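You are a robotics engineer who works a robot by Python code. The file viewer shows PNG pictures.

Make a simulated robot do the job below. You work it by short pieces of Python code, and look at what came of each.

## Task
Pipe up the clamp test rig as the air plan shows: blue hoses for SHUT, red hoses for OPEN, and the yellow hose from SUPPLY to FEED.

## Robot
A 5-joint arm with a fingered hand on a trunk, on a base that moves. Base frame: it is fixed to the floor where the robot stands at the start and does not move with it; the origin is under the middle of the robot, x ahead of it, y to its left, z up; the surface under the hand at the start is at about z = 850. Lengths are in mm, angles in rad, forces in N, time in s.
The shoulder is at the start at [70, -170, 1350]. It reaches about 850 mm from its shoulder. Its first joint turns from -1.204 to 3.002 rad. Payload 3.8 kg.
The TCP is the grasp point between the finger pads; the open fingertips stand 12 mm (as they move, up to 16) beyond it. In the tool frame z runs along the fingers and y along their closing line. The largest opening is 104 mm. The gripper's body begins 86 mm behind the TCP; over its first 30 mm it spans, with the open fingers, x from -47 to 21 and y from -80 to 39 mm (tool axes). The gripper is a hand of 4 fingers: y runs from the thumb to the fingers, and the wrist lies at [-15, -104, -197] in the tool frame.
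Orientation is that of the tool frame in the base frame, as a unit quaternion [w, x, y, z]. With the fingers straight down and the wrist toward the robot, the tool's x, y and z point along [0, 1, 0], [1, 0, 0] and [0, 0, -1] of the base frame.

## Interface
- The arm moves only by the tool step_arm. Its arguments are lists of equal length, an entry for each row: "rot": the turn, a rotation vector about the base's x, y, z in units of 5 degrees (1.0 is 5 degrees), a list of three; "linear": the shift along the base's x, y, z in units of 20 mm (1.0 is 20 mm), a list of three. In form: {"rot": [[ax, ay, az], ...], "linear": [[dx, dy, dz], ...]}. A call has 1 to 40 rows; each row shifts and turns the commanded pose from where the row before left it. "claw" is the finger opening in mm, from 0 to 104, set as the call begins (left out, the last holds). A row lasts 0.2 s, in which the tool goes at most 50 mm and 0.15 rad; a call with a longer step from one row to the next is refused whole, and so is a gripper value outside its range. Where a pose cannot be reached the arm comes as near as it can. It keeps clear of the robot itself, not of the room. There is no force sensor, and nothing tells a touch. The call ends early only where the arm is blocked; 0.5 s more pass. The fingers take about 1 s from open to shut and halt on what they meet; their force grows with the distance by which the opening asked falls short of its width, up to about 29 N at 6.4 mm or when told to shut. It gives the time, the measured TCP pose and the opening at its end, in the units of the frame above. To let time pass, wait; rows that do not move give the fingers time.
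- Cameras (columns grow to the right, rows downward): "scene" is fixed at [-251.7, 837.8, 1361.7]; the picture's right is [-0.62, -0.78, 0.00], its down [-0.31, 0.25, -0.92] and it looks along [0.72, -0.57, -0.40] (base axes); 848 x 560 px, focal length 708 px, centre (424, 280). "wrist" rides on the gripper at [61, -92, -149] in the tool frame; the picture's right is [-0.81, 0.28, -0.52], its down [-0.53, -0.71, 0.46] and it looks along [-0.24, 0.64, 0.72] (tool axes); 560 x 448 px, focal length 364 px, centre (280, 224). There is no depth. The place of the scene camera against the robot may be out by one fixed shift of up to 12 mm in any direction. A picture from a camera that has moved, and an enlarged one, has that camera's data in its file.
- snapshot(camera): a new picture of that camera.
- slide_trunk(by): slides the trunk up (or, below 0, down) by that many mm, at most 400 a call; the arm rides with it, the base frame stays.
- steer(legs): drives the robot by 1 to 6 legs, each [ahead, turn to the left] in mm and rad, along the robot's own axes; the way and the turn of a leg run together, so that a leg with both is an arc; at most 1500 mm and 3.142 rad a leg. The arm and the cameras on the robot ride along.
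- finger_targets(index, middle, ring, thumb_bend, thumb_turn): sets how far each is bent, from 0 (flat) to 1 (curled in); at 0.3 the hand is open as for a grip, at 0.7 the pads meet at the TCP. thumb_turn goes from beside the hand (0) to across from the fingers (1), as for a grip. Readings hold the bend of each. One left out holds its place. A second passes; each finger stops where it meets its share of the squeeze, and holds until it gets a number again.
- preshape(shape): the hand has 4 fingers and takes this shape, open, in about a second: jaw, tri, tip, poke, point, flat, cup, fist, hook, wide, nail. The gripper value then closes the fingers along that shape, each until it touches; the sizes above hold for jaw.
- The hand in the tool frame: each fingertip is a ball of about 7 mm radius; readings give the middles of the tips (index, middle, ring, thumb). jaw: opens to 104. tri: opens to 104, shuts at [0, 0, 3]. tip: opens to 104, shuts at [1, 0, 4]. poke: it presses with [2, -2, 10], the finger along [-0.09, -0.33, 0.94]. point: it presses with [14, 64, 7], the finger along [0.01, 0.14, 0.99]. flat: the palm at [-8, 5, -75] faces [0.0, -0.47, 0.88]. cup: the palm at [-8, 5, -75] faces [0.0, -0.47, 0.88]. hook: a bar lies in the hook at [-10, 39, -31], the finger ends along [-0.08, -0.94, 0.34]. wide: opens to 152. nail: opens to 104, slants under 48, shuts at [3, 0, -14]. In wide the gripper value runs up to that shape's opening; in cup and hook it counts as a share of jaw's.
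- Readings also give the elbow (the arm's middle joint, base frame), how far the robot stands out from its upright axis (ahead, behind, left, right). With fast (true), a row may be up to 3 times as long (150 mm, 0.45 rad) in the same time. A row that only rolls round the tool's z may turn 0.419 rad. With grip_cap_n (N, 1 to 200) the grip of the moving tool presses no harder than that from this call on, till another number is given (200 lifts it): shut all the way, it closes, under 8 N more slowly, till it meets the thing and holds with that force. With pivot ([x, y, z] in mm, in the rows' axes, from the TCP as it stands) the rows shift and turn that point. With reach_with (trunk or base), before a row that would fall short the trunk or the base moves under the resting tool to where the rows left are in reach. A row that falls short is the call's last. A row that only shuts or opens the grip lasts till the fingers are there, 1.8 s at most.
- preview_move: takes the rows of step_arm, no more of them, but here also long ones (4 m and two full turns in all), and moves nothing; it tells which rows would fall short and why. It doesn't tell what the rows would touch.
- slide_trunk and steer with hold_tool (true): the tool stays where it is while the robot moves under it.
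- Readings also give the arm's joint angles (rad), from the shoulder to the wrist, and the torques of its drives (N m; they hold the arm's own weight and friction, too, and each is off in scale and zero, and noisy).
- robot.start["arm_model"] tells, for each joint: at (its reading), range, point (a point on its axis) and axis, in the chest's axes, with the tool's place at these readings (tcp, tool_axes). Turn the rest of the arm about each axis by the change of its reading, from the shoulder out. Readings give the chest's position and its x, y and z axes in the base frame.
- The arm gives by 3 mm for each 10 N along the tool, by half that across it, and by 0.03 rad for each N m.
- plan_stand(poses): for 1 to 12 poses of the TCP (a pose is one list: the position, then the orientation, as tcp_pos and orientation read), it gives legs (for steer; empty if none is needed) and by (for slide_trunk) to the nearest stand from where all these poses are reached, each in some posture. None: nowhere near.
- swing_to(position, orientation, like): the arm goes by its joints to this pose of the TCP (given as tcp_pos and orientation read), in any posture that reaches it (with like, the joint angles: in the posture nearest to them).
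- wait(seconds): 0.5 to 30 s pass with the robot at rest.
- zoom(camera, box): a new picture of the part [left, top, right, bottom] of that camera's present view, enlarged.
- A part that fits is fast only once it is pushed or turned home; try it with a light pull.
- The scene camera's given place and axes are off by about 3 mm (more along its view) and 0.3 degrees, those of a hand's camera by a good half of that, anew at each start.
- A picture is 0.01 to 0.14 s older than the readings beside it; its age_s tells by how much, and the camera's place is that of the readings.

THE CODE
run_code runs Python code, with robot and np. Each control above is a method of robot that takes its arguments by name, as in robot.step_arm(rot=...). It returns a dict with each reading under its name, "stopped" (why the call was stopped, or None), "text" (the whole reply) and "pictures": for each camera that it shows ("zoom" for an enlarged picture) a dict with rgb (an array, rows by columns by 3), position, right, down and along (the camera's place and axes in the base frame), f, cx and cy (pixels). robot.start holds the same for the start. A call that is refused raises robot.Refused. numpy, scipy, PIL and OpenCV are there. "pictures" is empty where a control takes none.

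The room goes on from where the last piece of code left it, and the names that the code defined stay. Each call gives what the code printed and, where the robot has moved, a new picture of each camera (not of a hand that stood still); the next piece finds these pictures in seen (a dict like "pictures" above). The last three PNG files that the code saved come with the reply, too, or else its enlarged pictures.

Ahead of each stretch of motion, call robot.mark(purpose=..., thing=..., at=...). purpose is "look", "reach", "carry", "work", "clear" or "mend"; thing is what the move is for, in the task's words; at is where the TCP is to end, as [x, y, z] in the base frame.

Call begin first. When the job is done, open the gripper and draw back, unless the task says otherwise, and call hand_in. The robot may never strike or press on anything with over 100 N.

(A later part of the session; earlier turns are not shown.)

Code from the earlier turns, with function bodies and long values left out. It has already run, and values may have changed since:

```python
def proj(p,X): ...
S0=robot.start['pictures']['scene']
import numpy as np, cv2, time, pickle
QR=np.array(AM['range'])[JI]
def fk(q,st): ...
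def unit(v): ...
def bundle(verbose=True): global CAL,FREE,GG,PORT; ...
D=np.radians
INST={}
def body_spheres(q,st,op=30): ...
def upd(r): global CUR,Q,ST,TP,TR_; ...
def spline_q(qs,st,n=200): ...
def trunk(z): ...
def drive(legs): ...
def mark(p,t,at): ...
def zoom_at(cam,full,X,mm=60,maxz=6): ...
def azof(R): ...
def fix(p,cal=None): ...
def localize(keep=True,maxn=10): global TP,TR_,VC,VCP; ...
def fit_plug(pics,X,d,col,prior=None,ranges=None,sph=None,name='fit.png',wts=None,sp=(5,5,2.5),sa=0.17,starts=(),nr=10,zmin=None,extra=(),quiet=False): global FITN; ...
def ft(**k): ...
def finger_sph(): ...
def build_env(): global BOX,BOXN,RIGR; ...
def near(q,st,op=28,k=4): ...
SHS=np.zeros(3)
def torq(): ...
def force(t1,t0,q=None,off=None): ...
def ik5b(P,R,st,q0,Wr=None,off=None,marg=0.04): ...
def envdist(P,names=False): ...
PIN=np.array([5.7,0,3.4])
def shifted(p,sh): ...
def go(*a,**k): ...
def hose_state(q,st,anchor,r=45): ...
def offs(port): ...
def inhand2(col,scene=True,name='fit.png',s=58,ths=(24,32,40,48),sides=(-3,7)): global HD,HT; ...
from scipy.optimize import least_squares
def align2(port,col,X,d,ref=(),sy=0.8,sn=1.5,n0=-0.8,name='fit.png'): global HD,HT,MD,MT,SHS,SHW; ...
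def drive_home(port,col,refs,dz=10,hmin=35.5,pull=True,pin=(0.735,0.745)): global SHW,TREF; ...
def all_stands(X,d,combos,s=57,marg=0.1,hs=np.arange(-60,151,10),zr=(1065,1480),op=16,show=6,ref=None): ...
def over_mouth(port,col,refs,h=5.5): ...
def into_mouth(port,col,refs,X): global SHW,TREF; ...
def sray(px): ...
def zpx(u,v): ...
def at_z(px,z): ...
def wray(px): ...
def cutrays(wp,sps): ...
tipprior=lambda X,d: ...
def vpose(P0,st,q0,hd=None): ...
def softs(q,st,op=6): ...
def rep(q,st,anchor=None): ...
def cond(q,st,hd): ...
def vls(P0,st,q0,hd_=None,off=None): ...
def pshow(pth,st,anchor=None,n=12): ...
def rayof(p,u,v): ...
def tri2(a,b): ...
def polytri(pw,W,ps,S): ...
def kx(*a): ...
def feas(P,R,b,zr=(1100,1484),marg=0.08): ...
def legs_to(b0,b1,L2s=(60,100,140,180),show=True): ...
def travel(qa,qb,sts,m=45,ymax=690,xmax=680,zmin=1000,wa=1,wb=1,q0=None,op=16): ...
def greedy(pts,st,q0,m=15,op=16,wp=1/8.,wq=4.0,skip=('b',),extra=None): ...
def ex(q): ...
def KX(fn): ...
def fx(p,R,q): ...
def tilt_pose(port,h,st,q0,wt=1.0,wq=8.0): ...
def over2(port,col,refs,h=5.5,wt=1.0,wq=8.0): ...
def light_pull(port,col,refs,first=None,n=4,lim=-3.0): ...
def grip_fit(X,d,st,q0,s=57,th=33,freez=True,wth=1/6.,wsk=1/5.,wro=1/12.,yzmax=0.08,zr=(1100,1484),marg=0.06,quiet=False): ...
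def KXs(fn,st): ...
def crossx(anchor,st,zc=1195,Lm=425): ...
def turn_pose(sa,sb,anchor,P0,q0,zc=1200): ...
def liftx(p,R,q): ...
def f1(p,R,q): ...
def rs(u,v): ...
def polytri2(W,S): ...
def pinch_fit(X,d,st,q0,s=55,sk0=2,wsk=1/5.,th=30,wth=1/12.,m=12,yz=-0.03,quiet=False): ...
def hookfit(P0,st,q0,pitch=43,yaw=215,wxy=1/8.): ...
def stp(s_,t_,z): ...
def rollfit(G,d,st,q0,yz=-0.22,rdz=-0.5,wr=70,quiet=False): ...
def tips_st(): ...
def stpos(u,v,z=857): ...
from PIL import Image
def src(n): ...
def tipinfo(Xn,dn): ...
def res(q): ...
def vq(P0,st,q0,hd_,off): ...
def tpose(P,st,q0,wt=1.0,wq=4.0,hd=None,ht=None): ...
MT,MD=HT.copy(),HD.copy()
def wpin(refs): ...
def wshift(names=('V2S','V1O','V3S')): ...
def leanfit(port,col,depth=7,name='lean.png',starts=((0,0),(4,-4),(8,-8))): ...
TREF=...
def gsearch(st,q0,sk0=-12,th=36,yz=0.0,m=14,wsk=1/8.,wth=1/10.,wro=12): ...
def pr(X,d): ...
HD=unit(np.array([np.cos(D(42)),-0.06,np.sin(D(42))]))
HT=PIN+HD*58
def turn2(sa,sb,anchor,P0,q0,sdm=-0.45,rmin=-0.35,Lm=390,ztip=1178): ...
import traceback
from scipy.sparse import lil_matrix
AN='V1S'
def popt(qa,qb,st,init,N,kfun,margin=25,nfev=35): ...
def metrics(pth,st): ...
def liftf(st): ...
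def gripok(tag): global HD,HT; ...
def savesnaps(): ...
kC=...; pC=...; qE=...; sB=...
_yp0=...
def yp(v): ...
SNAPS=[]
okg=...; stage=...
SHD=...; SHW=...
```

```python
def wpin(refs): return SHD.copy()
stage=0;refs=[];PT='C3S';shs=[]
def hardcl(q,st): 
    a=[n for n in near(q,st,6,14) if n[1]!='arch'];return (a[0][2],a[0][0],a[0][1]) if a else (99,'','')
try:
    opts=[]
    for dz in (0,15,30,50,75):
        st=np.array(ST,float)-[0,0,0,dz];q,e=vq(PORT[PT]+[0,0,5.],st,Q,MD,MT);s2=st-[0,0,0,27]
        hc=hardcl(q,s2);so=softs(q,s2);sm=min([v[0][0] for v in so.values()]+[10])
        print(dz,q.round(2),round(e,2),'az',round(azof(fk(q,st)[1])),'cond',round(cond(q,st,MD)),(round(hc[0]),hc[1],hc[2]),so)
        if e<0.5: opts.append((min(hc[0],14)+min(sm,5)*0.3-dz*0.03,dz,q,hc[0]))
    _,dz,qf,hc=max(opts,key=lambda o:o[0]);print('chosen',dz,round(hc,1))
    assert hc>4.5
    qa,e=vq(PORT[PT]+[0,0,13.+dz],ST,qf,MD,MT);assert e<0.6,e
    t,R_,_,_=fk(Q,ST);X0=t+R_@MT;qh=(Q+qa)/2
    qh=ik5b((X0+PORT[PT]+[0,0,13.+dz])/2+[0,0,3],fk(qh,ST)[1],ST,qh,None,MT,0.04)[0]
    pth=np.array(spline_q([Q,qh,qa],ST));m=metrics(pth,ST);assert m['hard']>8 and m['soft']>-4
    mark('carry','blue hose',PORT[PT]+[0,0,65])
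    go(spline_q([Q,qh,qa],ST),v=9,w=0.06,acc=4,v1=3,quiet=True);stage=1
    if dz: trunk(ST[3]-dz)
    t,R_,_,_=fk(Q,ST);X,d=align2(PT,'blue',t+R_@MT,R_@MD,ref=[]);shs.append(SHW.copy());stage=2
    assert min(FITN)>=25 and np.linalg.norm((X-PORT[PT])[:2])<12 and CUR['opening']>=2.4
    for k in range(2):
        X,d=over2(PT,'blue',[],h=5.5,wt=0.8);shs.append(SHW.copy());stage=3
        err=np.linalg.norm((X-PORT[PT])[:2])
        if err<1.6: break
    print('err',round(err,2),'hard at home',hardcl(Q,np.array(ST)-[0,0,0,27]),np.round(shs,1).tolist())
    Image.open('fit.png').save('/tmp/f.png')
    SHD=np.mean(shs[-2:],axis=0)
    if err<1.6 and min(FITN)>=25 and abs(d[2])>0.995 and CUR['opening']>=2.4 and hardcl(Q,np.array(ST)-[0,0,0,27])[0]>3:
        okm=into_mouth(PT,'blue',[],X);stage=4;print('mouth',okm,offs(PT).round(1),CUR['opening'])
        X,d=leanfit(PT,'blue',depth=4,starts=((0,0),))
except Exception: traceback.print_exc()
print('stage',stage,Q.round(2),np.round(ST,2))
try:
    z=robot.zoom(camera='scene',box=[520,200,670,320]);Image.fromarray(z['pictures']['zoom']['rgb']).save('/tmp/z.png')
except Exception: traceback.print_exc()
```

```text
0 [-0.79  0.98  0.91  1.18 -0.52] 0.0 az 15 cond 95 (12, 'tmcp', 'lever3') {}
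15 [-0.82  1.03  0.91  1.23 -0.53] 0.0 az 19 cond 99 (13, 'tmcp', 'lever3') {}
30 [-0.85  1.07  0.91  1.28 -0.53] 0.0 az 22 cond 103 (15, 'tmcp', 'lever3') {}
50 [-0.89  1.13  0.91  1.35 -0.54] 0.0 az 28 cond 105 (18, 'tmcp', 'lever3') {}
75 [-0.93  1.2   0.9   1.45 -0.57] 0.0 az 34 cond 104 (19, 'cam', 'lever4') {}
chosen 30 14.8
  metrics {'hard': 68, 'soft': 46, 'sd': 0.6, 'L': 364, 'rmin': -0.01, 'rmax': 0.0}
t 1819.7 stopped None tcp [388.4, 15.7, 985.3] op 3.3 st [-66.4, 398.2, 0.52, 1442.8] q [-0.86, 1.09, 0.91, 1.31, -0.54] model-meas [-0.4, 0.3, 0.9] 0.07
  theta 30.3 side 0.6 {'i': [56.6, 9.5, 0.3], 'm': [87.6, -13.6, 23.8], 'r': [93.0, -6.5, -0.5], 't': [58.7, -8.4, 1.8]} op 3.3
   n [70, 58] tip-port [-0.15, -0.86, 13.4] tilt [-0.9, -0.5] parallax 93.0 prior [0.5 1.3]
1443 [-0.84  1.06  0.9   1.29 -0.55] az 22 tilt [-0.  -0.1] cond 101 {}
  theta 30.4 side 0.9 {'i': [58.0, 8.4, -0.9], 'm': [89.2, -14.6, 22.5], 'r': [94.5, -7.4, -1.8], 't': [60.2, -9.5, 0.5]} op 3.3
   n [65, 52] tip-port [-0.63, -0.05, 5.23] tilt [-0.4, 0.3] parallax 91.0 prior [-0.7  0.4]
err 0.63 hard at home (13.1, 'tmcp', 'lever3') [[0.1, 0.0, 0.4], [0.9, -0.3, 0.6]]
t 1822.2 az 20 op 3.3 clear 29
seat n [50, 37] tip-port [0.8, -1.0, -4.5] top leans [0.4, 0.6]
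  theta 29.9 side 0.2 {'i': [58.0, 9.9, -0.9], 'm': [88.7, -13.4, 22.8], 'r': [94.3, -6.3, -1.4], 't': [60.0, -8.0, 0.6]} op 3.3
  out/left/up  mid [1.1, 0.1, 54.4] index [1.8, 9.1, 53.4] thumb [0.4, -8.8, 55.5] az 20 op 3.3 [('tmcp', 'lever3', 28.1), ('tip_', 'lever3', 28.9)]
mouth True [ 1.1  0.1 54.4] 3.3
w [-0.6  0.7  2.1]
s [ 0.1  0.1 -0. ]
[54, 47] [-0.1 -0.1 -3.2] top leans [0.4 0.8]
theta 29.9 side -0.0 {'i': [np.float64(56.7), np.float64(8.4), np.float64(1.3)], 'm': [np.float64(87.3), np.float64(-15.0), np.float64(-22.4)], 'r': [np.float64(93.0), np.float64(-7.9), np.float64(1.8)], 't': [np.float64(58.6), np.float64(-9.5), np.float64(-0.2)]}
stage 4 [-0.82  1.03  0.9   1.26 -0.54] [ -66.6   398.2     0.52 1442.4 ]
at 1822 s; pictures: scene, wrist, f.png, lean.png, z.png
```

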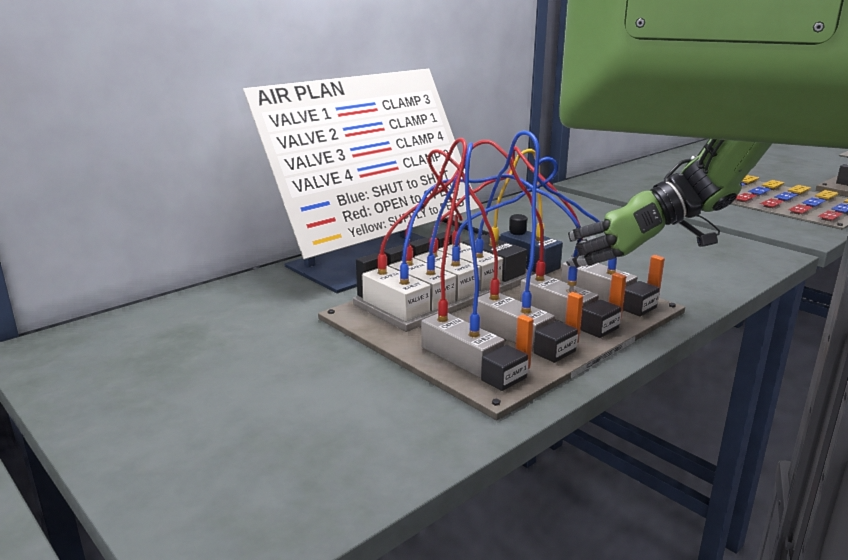

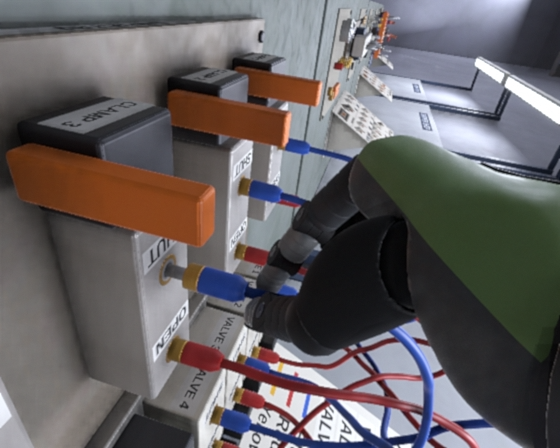

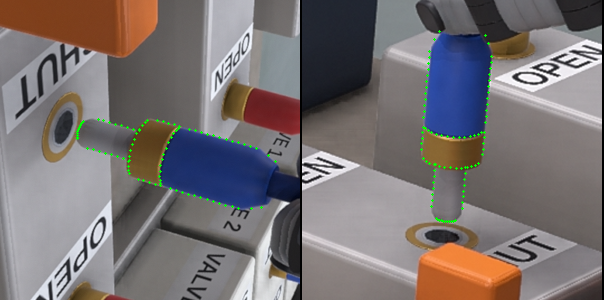

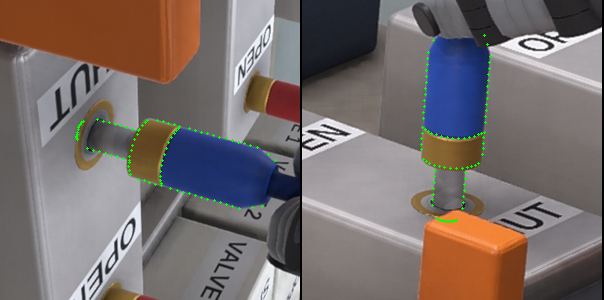

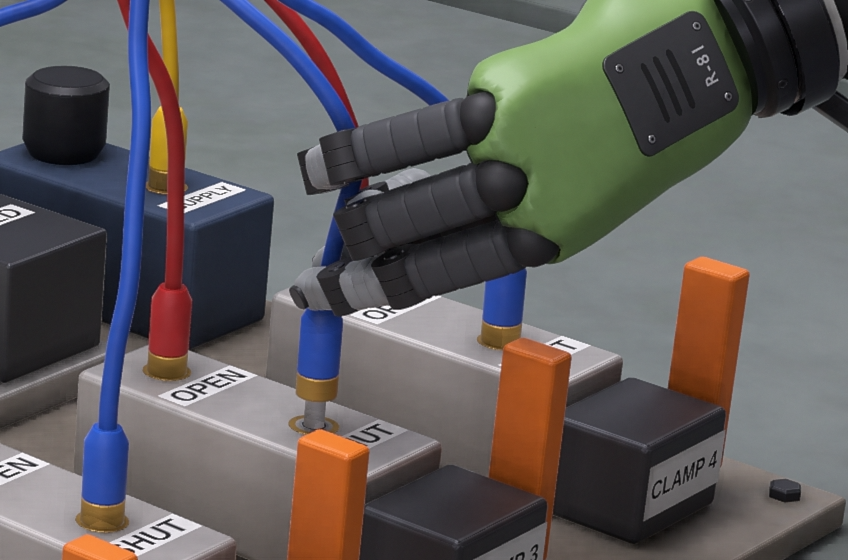

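```python
stage=0
def zc(name):
    try:
        a=robot.zoom(camera='scene',box=[545,255,605,305])['pictures']['zoom']['rgb'];b=robot.zoom(camera='wrist',box=[140,225,290,337])['pictures']['zoom']['rgb']
        A_=Image.fromarray(a);A_=A_.resize((int(A_.width*448/A_.height),448));B_=Image.fromarray(b);B_=B_.resize((int(B_.width*448/B_.height),448))
        im=Image.new('RGB',(A_.width+B_.width,448));im.paste(A_,(0,0));im.paste(B_,(A_.width,0));im.save('/tmp/%s.png'%name)
    except Exception: traceback.print_exc()
try:
    SHD=np.array([0.2,0.1,1.0]);SHW=SHD.copy()
    mark('work','blue hose plug into C3S',PORT[PT]+[0,0,42])
    drive_home(PT,'blue',[],dz=9,hmin=35.5,pull=False,pin=(0.728,0.738));stage=1
    F=force(torq(),TREF)[0];print('F',F,'offs',offs(PT).round(1),'op',CUR['opening'],hardcl(Q,ST))
    X,d=leanfit(PT,'blue',depth=14,starts=((0,0),),name=None);dd=PORT[PT][2]-X[2];print('DEPTH',round(dd,1))
    zc('pressed')
    if F[2]>13 and dd>14.0:
        mark('work','blue hose plug in C3S, light pull',PORT[PT]+[0,0,46])
        trunk(ST[3]+max(2.5,(F[2]-3)/3.3));stage=2
        for k in range(8):
            F=force(torq(),TREF)[0];print('>>> PULL',F,'op',CUR['opening'],offs(PT).round(1))
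            if F[2]<-3.0 or offs(PT)[2]>47: break
            trunk(ST[3]+(2.4 if F[2]>2 else 1.4))
        print('F end',force(torq(),TREF)[0]);stage=3
        X,d=leanfit(PT,'blue',depth=14.5,starts=((0,0),),name=None);print('DEPTH after pull',round(PORT[PT][2]-X[2],1))
        zc('pulled')
except Exception: traceback.print_exc()
print('stage',stage,Q.round(2),np.round(ST,2))
try:
    z=robot.zoom(camera='scene',box=[360,100,680,360]);Image.fromarray(z['pictures']['zoom']['rgb']).save('/tmp/z.png')
except Exception: traceback.print_exc()
```

```text
{'index': 0.728, 'thumb_bend': 0.738, 'thumb_turn': 0.965} t 1823.1 fingers op 3.2 bend [0.69, 0.86, 0.77, 0.69, 0.99] [[7.1, 9.2, 3.5], [-9.1, -14.5, -31.2], [-26.7, -7.0, -13.9], [4.7, -9.0, 2.4]] 
   pinch op 3.2 apart 18.4
t 1824.3 stopped None tcp [388.7, 16.4, 960.5] op 3.2 st [-65.6, 398.5, 0.52, 1435.8] q [-0.82, 1.03, 0.9, 1.25, -0.54] model-meas [0.2, 0.9, 0.9] 0.07
>>> F [-0.1 -0.5  5.5] offs [-0.6  0.5 46.4]
t 1825.0 tcp [388.8, 16.5, 958.9] op 3.2 torq [-4.75  9.6  -1.57 -0.28  0.29] F [0.3 0.4 6.7]
>>> F [0.3 0.4 6.7] offs [ 0.2  0.4 45.3] op 3.2
t 1825.5 stopped None tcp [389.1, 18.4, 957.5] op 3.2 st [-66.3, 399.0, 0.52, 1430.9] q [-0.81, 1.02, 0.9, 1.25, -0.54] model-meas [-0.8, -0.8, -1.9] 0.23
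>>> F [-0.4 -0.1 11.7] offs [ 1.1  2.1 43.9] op 3.2
t 1826.4 stopped None tcp [389.7, 17.8, 954.2] op 2.8 st [-67.7, 400.6, 0.52, 1428.3] q [-0.81, 1.02, 0.9, 1.25, -0.54] model-meas [-3.1, 0.8, -2.2] 0.13
>>> F [1.1 0.8 9.6] offs [ 1.3  0.6 40.5] op 2.8
t 1827.2 stopped None tcp [388.8, 18.1, 951.5] op 2.2 st [-67.7, 400.5, 0.52, 1422.9] q [-0.81, 1.03, 0.89, 1.26, -0.54] model-meas [-0.8, 0.6, -1.9] 0.12
>>> F [-0.8  1.7 18.3] offs [ 0.6 -0.1 38.5] op 2.2
seat n [33, 33] tip-port [-0.1, 0.2, -14.5] top leans [-0.2, 0.4]
  theta 30.2 side 0.2 {'i': [52.1, 8.4, -0.2], 'm': [82.7, -13.8, 22.6], 'r': [87.9, -5.4, -0.8], 't': [54.0, -9.8, -1.1]} op 2.2
>>> DEPTH 14.5
  out/left/up  mid [0.6, -0.1, 38.5] index [0.1, 9.0, 37.5] thumb [1.1, -9.2, 39.5] az 20 op 2.2 [('tmcp', 'lever3', 10.0), ('thenar', 'lever3', 14.9)]
F [-0.8  1.7 18.3] offs [ 0.6 -0.1 38.5] op 2.2 (10.0, 'tmcp', 'lever3')
w None
s None
[29, 36] [  0.   -0.2 -14.5] top leans [-0.4  1. ]
theta 30.2 side -0.4 {'i': [np.float64(52.2), np.float64(8.2), np.float64(0.2)], 'm': [np.float64(82.6), np.float64(-14.3), np.float64(-22.5)], 'r': [np.float64(87.8), np.float64(-6.0), np.float64(0.9)], 't': [np.float64(53.9), np.float64(-10.0), np.float64(1.1)]}
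DEPTH 14.5
t 1828.0 stopped None tcp [390.0, 18.3, 952.3] op 2.2 st [-65.7, 399.2, 0.52, 1427.3] q [-0.81, 1.02, 0.9, 1.25, -0.54] model-meas [-0.9, -0.9, -0.6] 0.1
>>> PULL [0.2 0.1 5. ] op 2.2 [ 2.1  1.3 39.9]
t 1828.6 stopped None tcp [389.1, 17.5, 955.1] op 2.4 st [-65.7, 398.9, 0.52, 1427.3] q [-0.81, 1.03, 0.9, 1.26, -0.54] model-meas [-0.1, -0.6, -2.8] 0.21
>>> PULL [-0.3  2.2  0.3] op 2.4 [ 0.9  0.8 41.6]
t 1829.2 stopped None tcp [389.5, 16.1, 954.8] op 2.4 st [-64.7, 397.6, 0.52, 1431.6] q [-0.81, 1.02, 0.9, 1.25, -0.54] model-meas [0.5, -0.3, 1.2] 0.13
>>> PULL [ 0.3  1.9 -2.8] op 2.4 [ 0.8 -0.7 41.3]
t 1829.8 stopped None tcp [389.7, 17.2, 957.0] op 2.4 st [-65.7, 397.1, 0.52, 1433.9] q [-0.81, 1.02, 0.9, 1.25, -0.54] model-meas [-0.2, -1.0, 0.8] 0.11
>>> PULL [-0.7  0.8 -5.6] op 2.4 [ 1.4  0.3 43.5]
F end [-0.7  0.8 -5.6]
w None
s None
[38, 27] [ -0.3   0.4 -15.4] top leans [-0.3 -0. ]
theta 30.9 side 0.5 {'i': [np.float64(58.5), np.float64(8.6), np.float64(0.8)], 'm': [np.float64(89.7), np.float64(-13.5), np.float64(-20.0)], 'r': [np.float64(94.4), np.float64(-6.2), np.float64(2.8)], 't': [np.float64(59.2), np.float64(-9.1), np.float64(2.8)]}
DEPTH after pull 15.4
stage 3 [-0.81  1.02  0.9   1.25 -0.54] [ -65.7   397.1     0.52 1433.9 ]
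at 1830 s; pictures: scene, wrist, pressed.png, pulled.png, z.png
```

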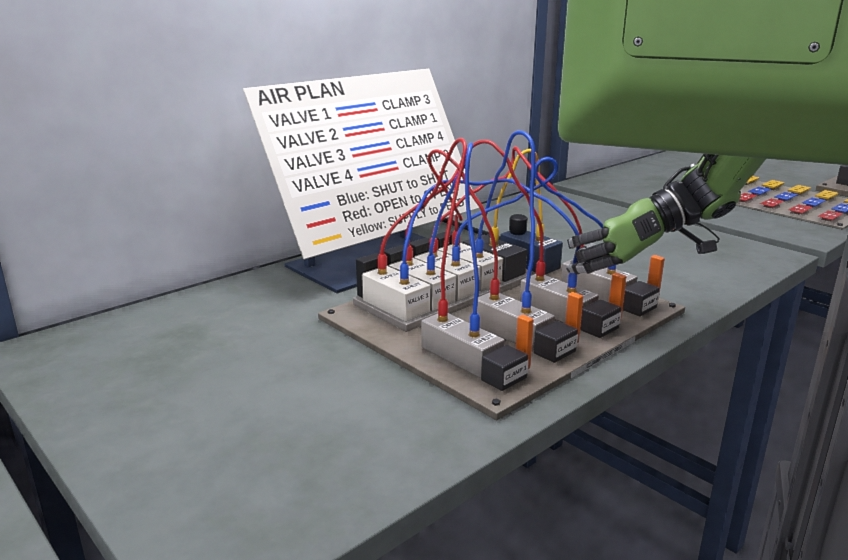

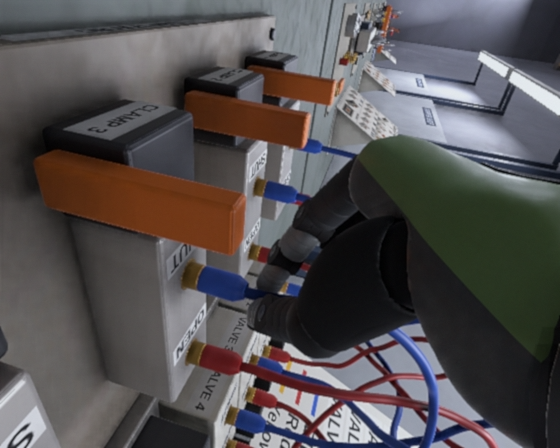

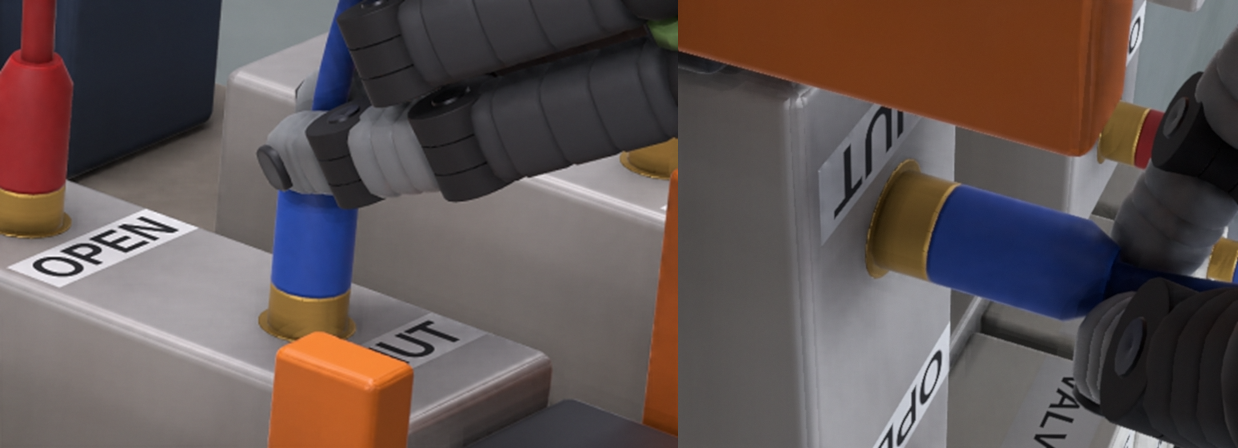

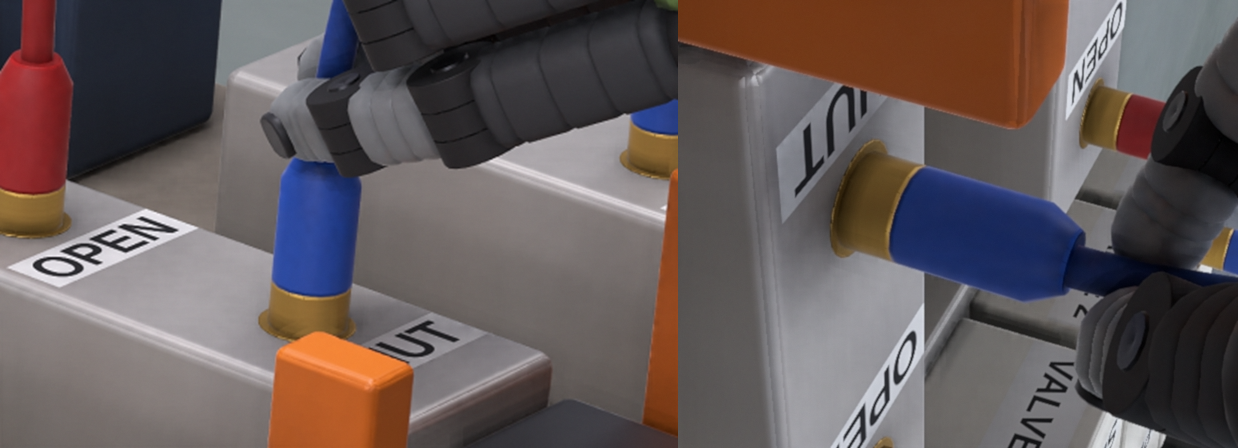

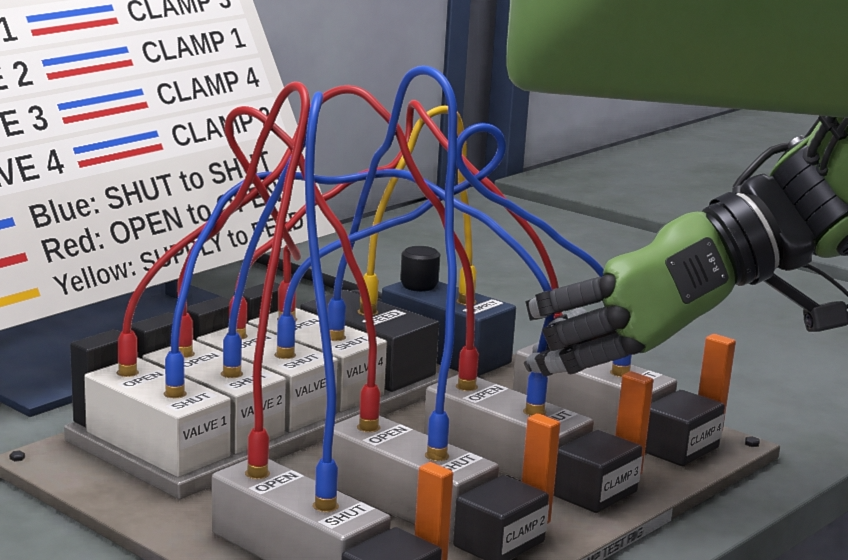

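```python
stage=0
try:
    INST['C3S']='blue';build_env()
    t,R_,_,_=fk(Q,ST);a=D(azof(R_));o_=np.array([np.cos(a),np.sin(a),0]);p0=t+R_@PIN;qs=[Q]
    for dist,up in ((7,11),(22,30),(52,56),(95,82),(140,104)):
        q,e,er=ik5b(p0-o_*dist+[0,0,up],R_,ST,qs[-1],None,PIN,0.06);qs.append(q);print(q.round(2),round(e,1),er.round(),[(n[0],n[1],round(n[2])) for n in near(q,ST,16,3)])
    pth=np.array(spline_q(qs,ST))
    cl=min([n[2] for q in pth[::4] for n in near(q,ST,16,14) if n[1] not in ('arch','plugC3S')]+[99]);print('least clearance',round(cl,1))
    assert cl>6 and max(np.abs(np.diff(np.array(qs),axis=0)).max(1))<0.5
    mark('clear','blue hose',fk(qs[-1],ST)[0])
    ft(index=.635,thumb_bend=.655,ring=.47);stage=1
    go(spline_q([Q]+qs[1:],ST),v=12,w=0.08,acc=4,v1=3,quiet=True);stage=2
    Image.fromarray(robot.snapshot(camera='wrist')['pictures']['wrist']['rgb']).save('/tmp/w0.png')
    if np.abs(Q-qs[-1]).max()<0.15:
        ft(index=.3,middle=.3,ring=.3,thumb_bend=.3);stage=3
except Exception: traceback.print_exc()
print('stage',stage,Q.round(2),np.round(TP),CUR['opening'])
def sheet(name='/tmp/sheet.png'):
    from PIL import ImageDraw
    order=['V1S','V1O','V2S','V2O','V3S','V3O','V4S','V4O','FEED','SUP','C1S','C1O','C2S','C2O','C3S','C3O','C4S','C4O']
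    im=Image.new('RGB',(6*210,3*250));dr=ImageDraw.Draw(im);sf=fix(robot.snapshot(camera='scene')['pictures']['scene'])
    for i,n in enumerate(order):
        try:
            u,v=proj(sf,PORT[n]+[0,0,14]);z=robot.zoom(camera='scene',box=[float(u-50),float(v-33),float(u+50),float(v+33)])['pictures']['zoom']
            uu,vv=proj(fix(z),PORT[n]+[0,0,14]);k=z['rgb'].shape[1]/100.
            c=Image.fromarray(z['rgb']).crop((int(uu-15*k),int(vv-18*k),int(uu+15*k),int(vv+18*k))).resize((208,248),Image.LANCZOS)
            im.paste(c,(210*(i%6),250*(i//6)));dr.rectangle([210*(i%6),250*(i//6),210*(i%6)+70,250*(i//6)+14],fill=(0,0,0));dr.text((210*(i%6)+3,250*(i//6)+2),n+' '+INST[n],fill=(255,255,0))
        except Exception: traceback.print_exc()
    im.save(name)
try:
    z=robot.zoom(camera='scene',box=[350,105,690,365]);Image.fromarray(z['pictures']['zoom']['rgb']).save('/tmp/z.png')
    sheet()
except Exception: traceback.print_exc()
```

```text
[-0.83  1.04  0.88  1.32 -0.53] 0.0 [-1. -0. -2.] [('itip', 'plugC3S', 11), ('ttip', 'plugC3S', 12), ('idip', 'plugC3S', 21)]
[-0.85  1.06  0.83  1.46 -0.53] 0.1 [-4. -0. -6.] [('ttip', 'plugC3S', 31), ('tip_', 'lever3', 33), ('itip', 'plugC3S', 34)]
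[-0.88  1.07  0.75  1.65 -0.55] 0.1 [ -8.  -0. -10.] [('ttip', 'lever3', 47), ('tip_', 'lever3', 53), ('itip', 'lever3', 55)]
[-0.93  1.05  0.67  1.85 -0.6 ] 0.1 [-12.   0. -14.] [('ttip', 'lever3', 72), ('tip_', 'lever3', 80), ('itip', 'lever3', 81)]
[-1.07  1.08  0.68  1.95 -0.7 ] 0.0 [-12.  -1. -19.] [('ttip', 'lever3', 106), ('tip_', 'lever3', 117), ('itip', 'lever3', 118)]
least clearance 19.2
{'index': 0.635, 'thumb_bend': 0.655, 'ring': 0.47} t 1831.0 fingers op 16.0 bend [0.63, 0.86, 0.49, 0.65, 0.99] [[6.1, 15.9, 3.7], [-8.3, -13.9, -30.2], [-28.4, 35.0, 0.7], [4.7, -14.9, 2.9]] 
{'index': 0.3, 'middle': 0.3, 'ring': 0.3, 'thumb_bend': 0.3} t 1836.1 fingers op 98.4 bend [0.33, 0.59, 0.3, 0.33, 0.94] [[5.5, 53.0, 4.2], [-9.8, 23.9, 0.8], [-27.1, 60.6, 0.5], [5.7, -60.5, 1.9]] 
stage 3 [-1.07  1.08  0.68  1.95 -0.7 ] [ 258.  -30. 1060.] 98.4
at 1836 s; pictures: scene, wrist, w0.png, z.png, sheet.png
```

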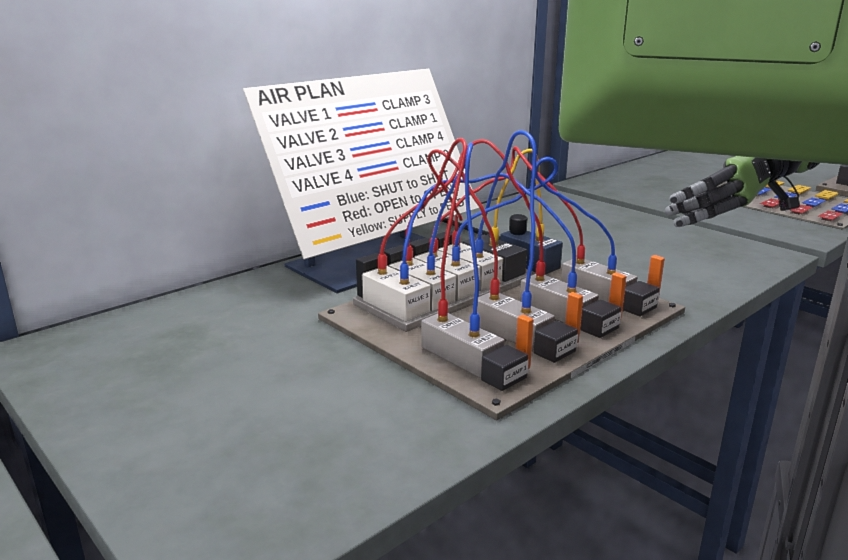

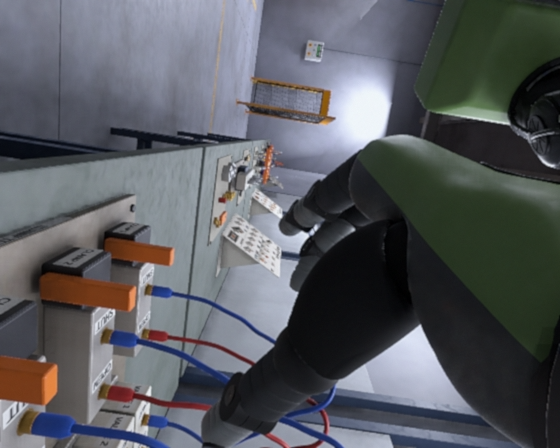

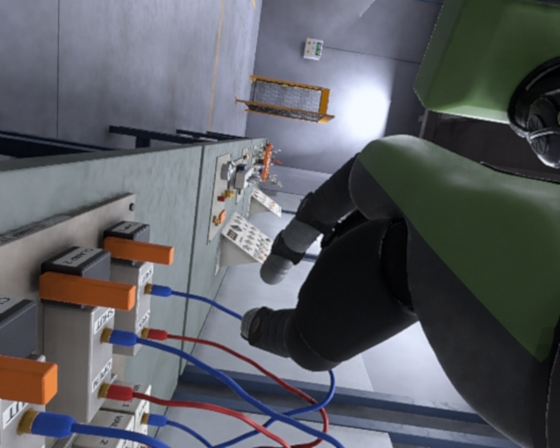

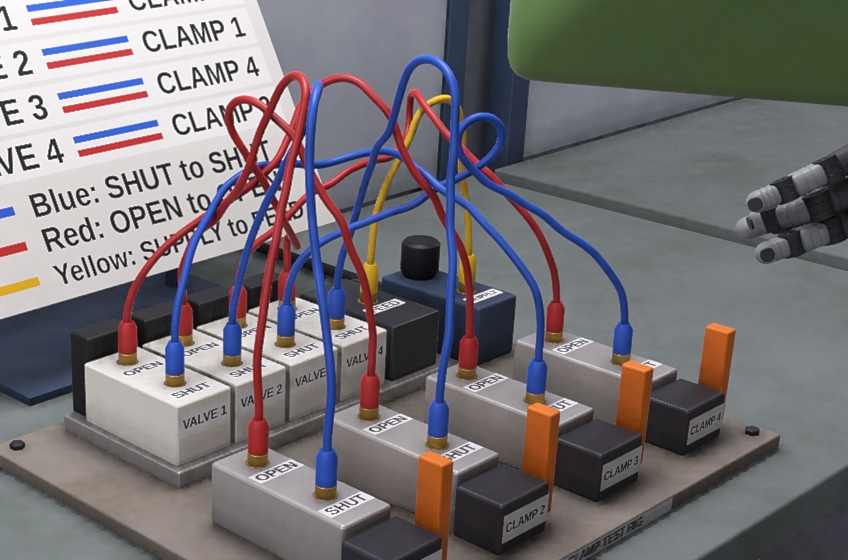

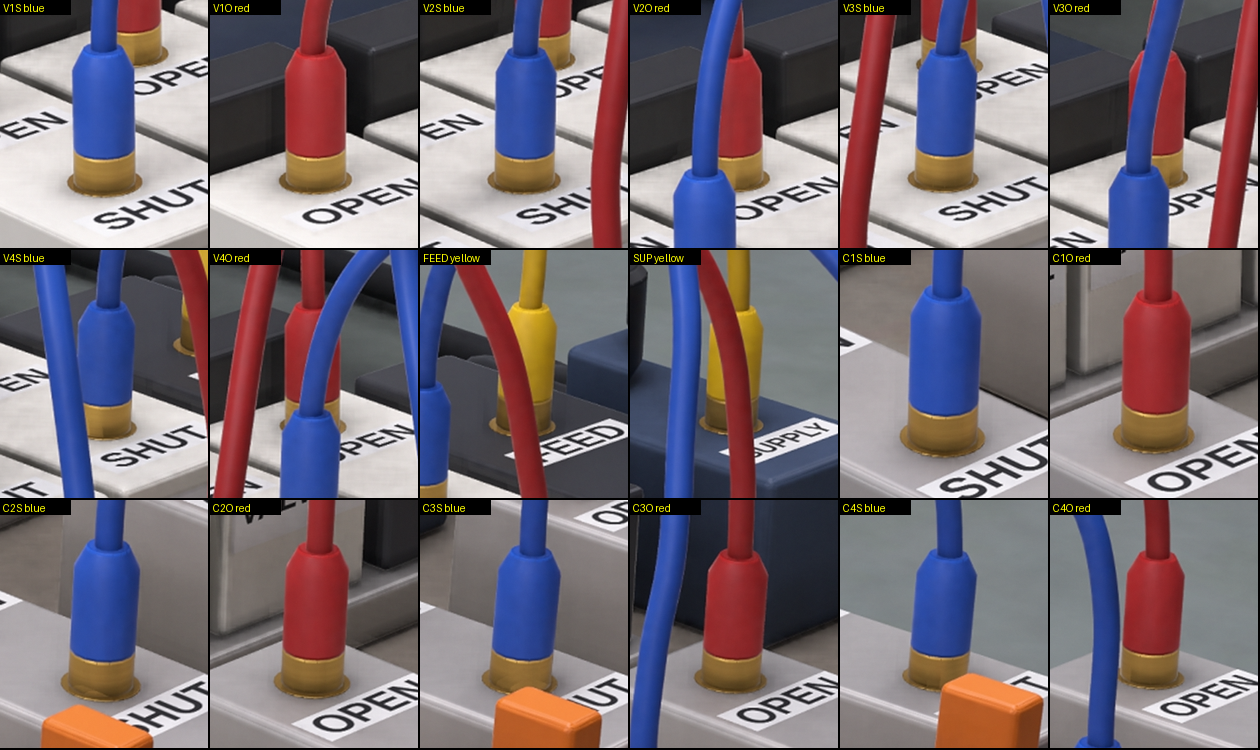

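```python
for n in ['V1S','V1O','V2S','V2O','V3S','V3O','V4S','V4O','FEED','SUP','C1S','C1O','C2S','C2O','C3S','C3O','C4S','C4O']:
    try:
        P=PORT[n];p=shifted(zoom_at('scene',S0,P+[0,0,14],75),SHS);o=[]
        for d0 in (15,13.5):
            X_,d_=P-[0,0,d0],np.array([0,0,-1.])
            for k in range(2): X_,d_=fit_plug([p],X_,d_,INST[n],lambda X,d,P=P:[d[0]/0.004,d[1]/0.004,(X[0]-P[0])/0.1,(X[1]-P[1])/0.1],None,finger_sph(),None,sp=(0.2,0.2,1.2),sa=0.005,zmin=P[2]+0.5,quiet=True)
            o.append((round(float(P[2]-X_[2]),1),int(FITN[0])))
        print(n,INST[n],o)
    except Exception as e: print(n,'ERR',repr(e))
try:
    z=robot.zoom(camera='scene',box=[235,55,495,265]);Image.fromarray(z['pictures']['zoom']['rgb']).save('/tmp/sign.png')
    z=robot.zoom(camera='scene',box=[420,215,560,290]);Image.fromarray(z['pictures']['zoom']['rgb']).save('/tmp/back.png')
    z=robot.zoom(camera='scene',box=[395,120,595,252]);Image.fromarray(z['pictures']['zoom']['rgb']).save('/tmp/top.png')
except Exception: traceback.print_exc()
```

```text
V1S blue [(14.3, 22), (14.3, 22)]
V1O red [(14.4, 27), (14.4, 27)]
V2S blue [(14.7, 23), (14.7, 23)]
V2O red [(14.7, 13), (14.7, 13)]
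V3S blue [(14.2, 25), (14.2, 25)]
V3O red [(14.4, 14), (14.4, 14)]
V4S blue [(14.5, 26), (14.6, 25)]
V4O red [(14.3, 16), (14.3, 16)]
FEED yellow [(14.4, 29), (14.4, 29)]
SUP yellow [(14.4, 21), (14.4, 21)]
C1S blue [(14.6, 39), (14.6, 39)]
C1O red [(14.7, 23), (14.7, 23)]
C2S blue [(14.4, 37), (14.4, 37)]
C2O red [(14.4, 16), (14.4, 16)]
C3S blue [(14.7, 38), (14.7, 38)]
C3O red [(15.0, 34), (15.0, 34)]
C4S blue [(14.6, 26), (14.6, 26)]
C4O red [(14.5, 28), (14.5, 28)]
at 1836 s; pictures: sign.png, back.png, top.png
```

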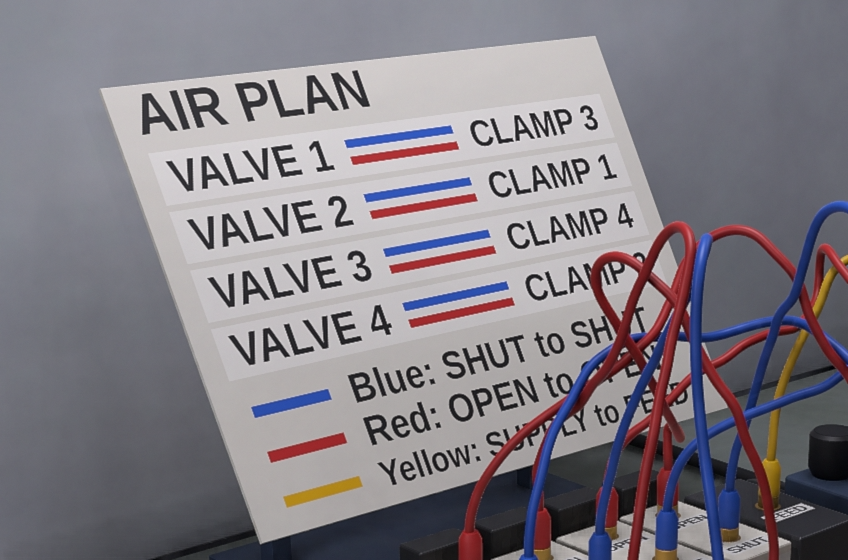

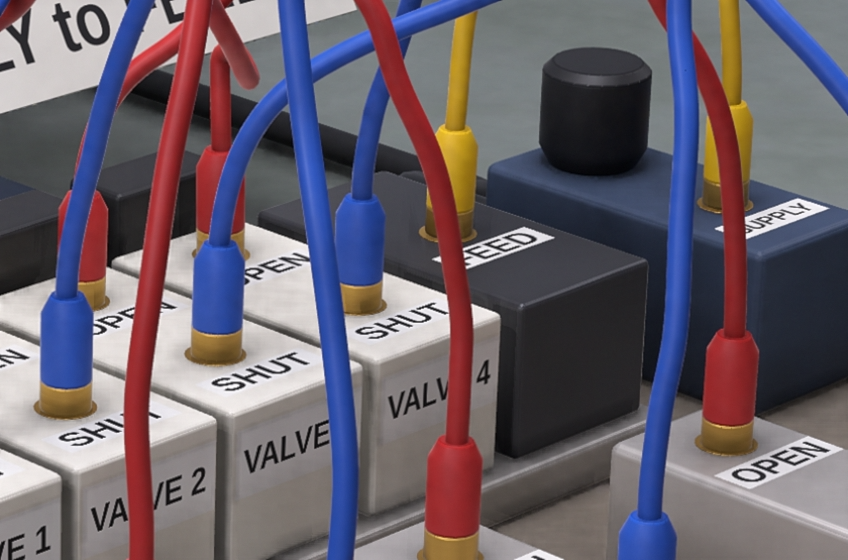

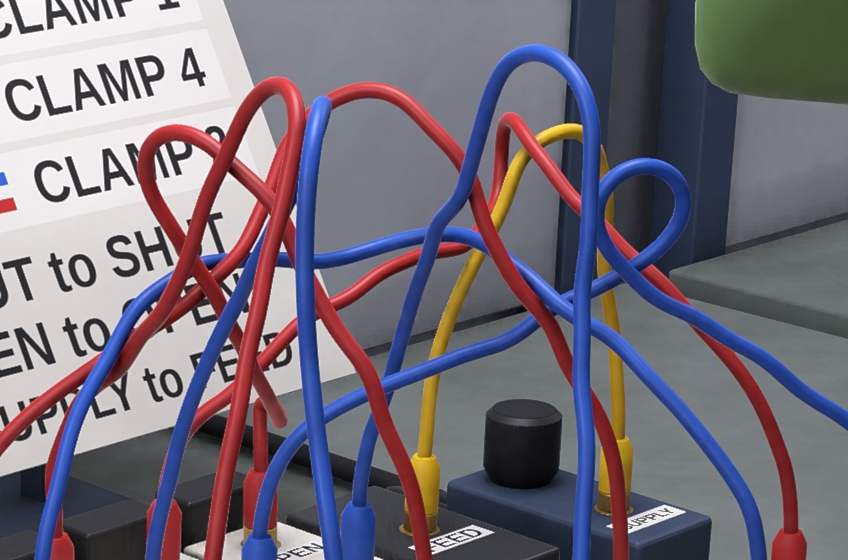

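Request:
hand_in()

```text
Handed in.
```

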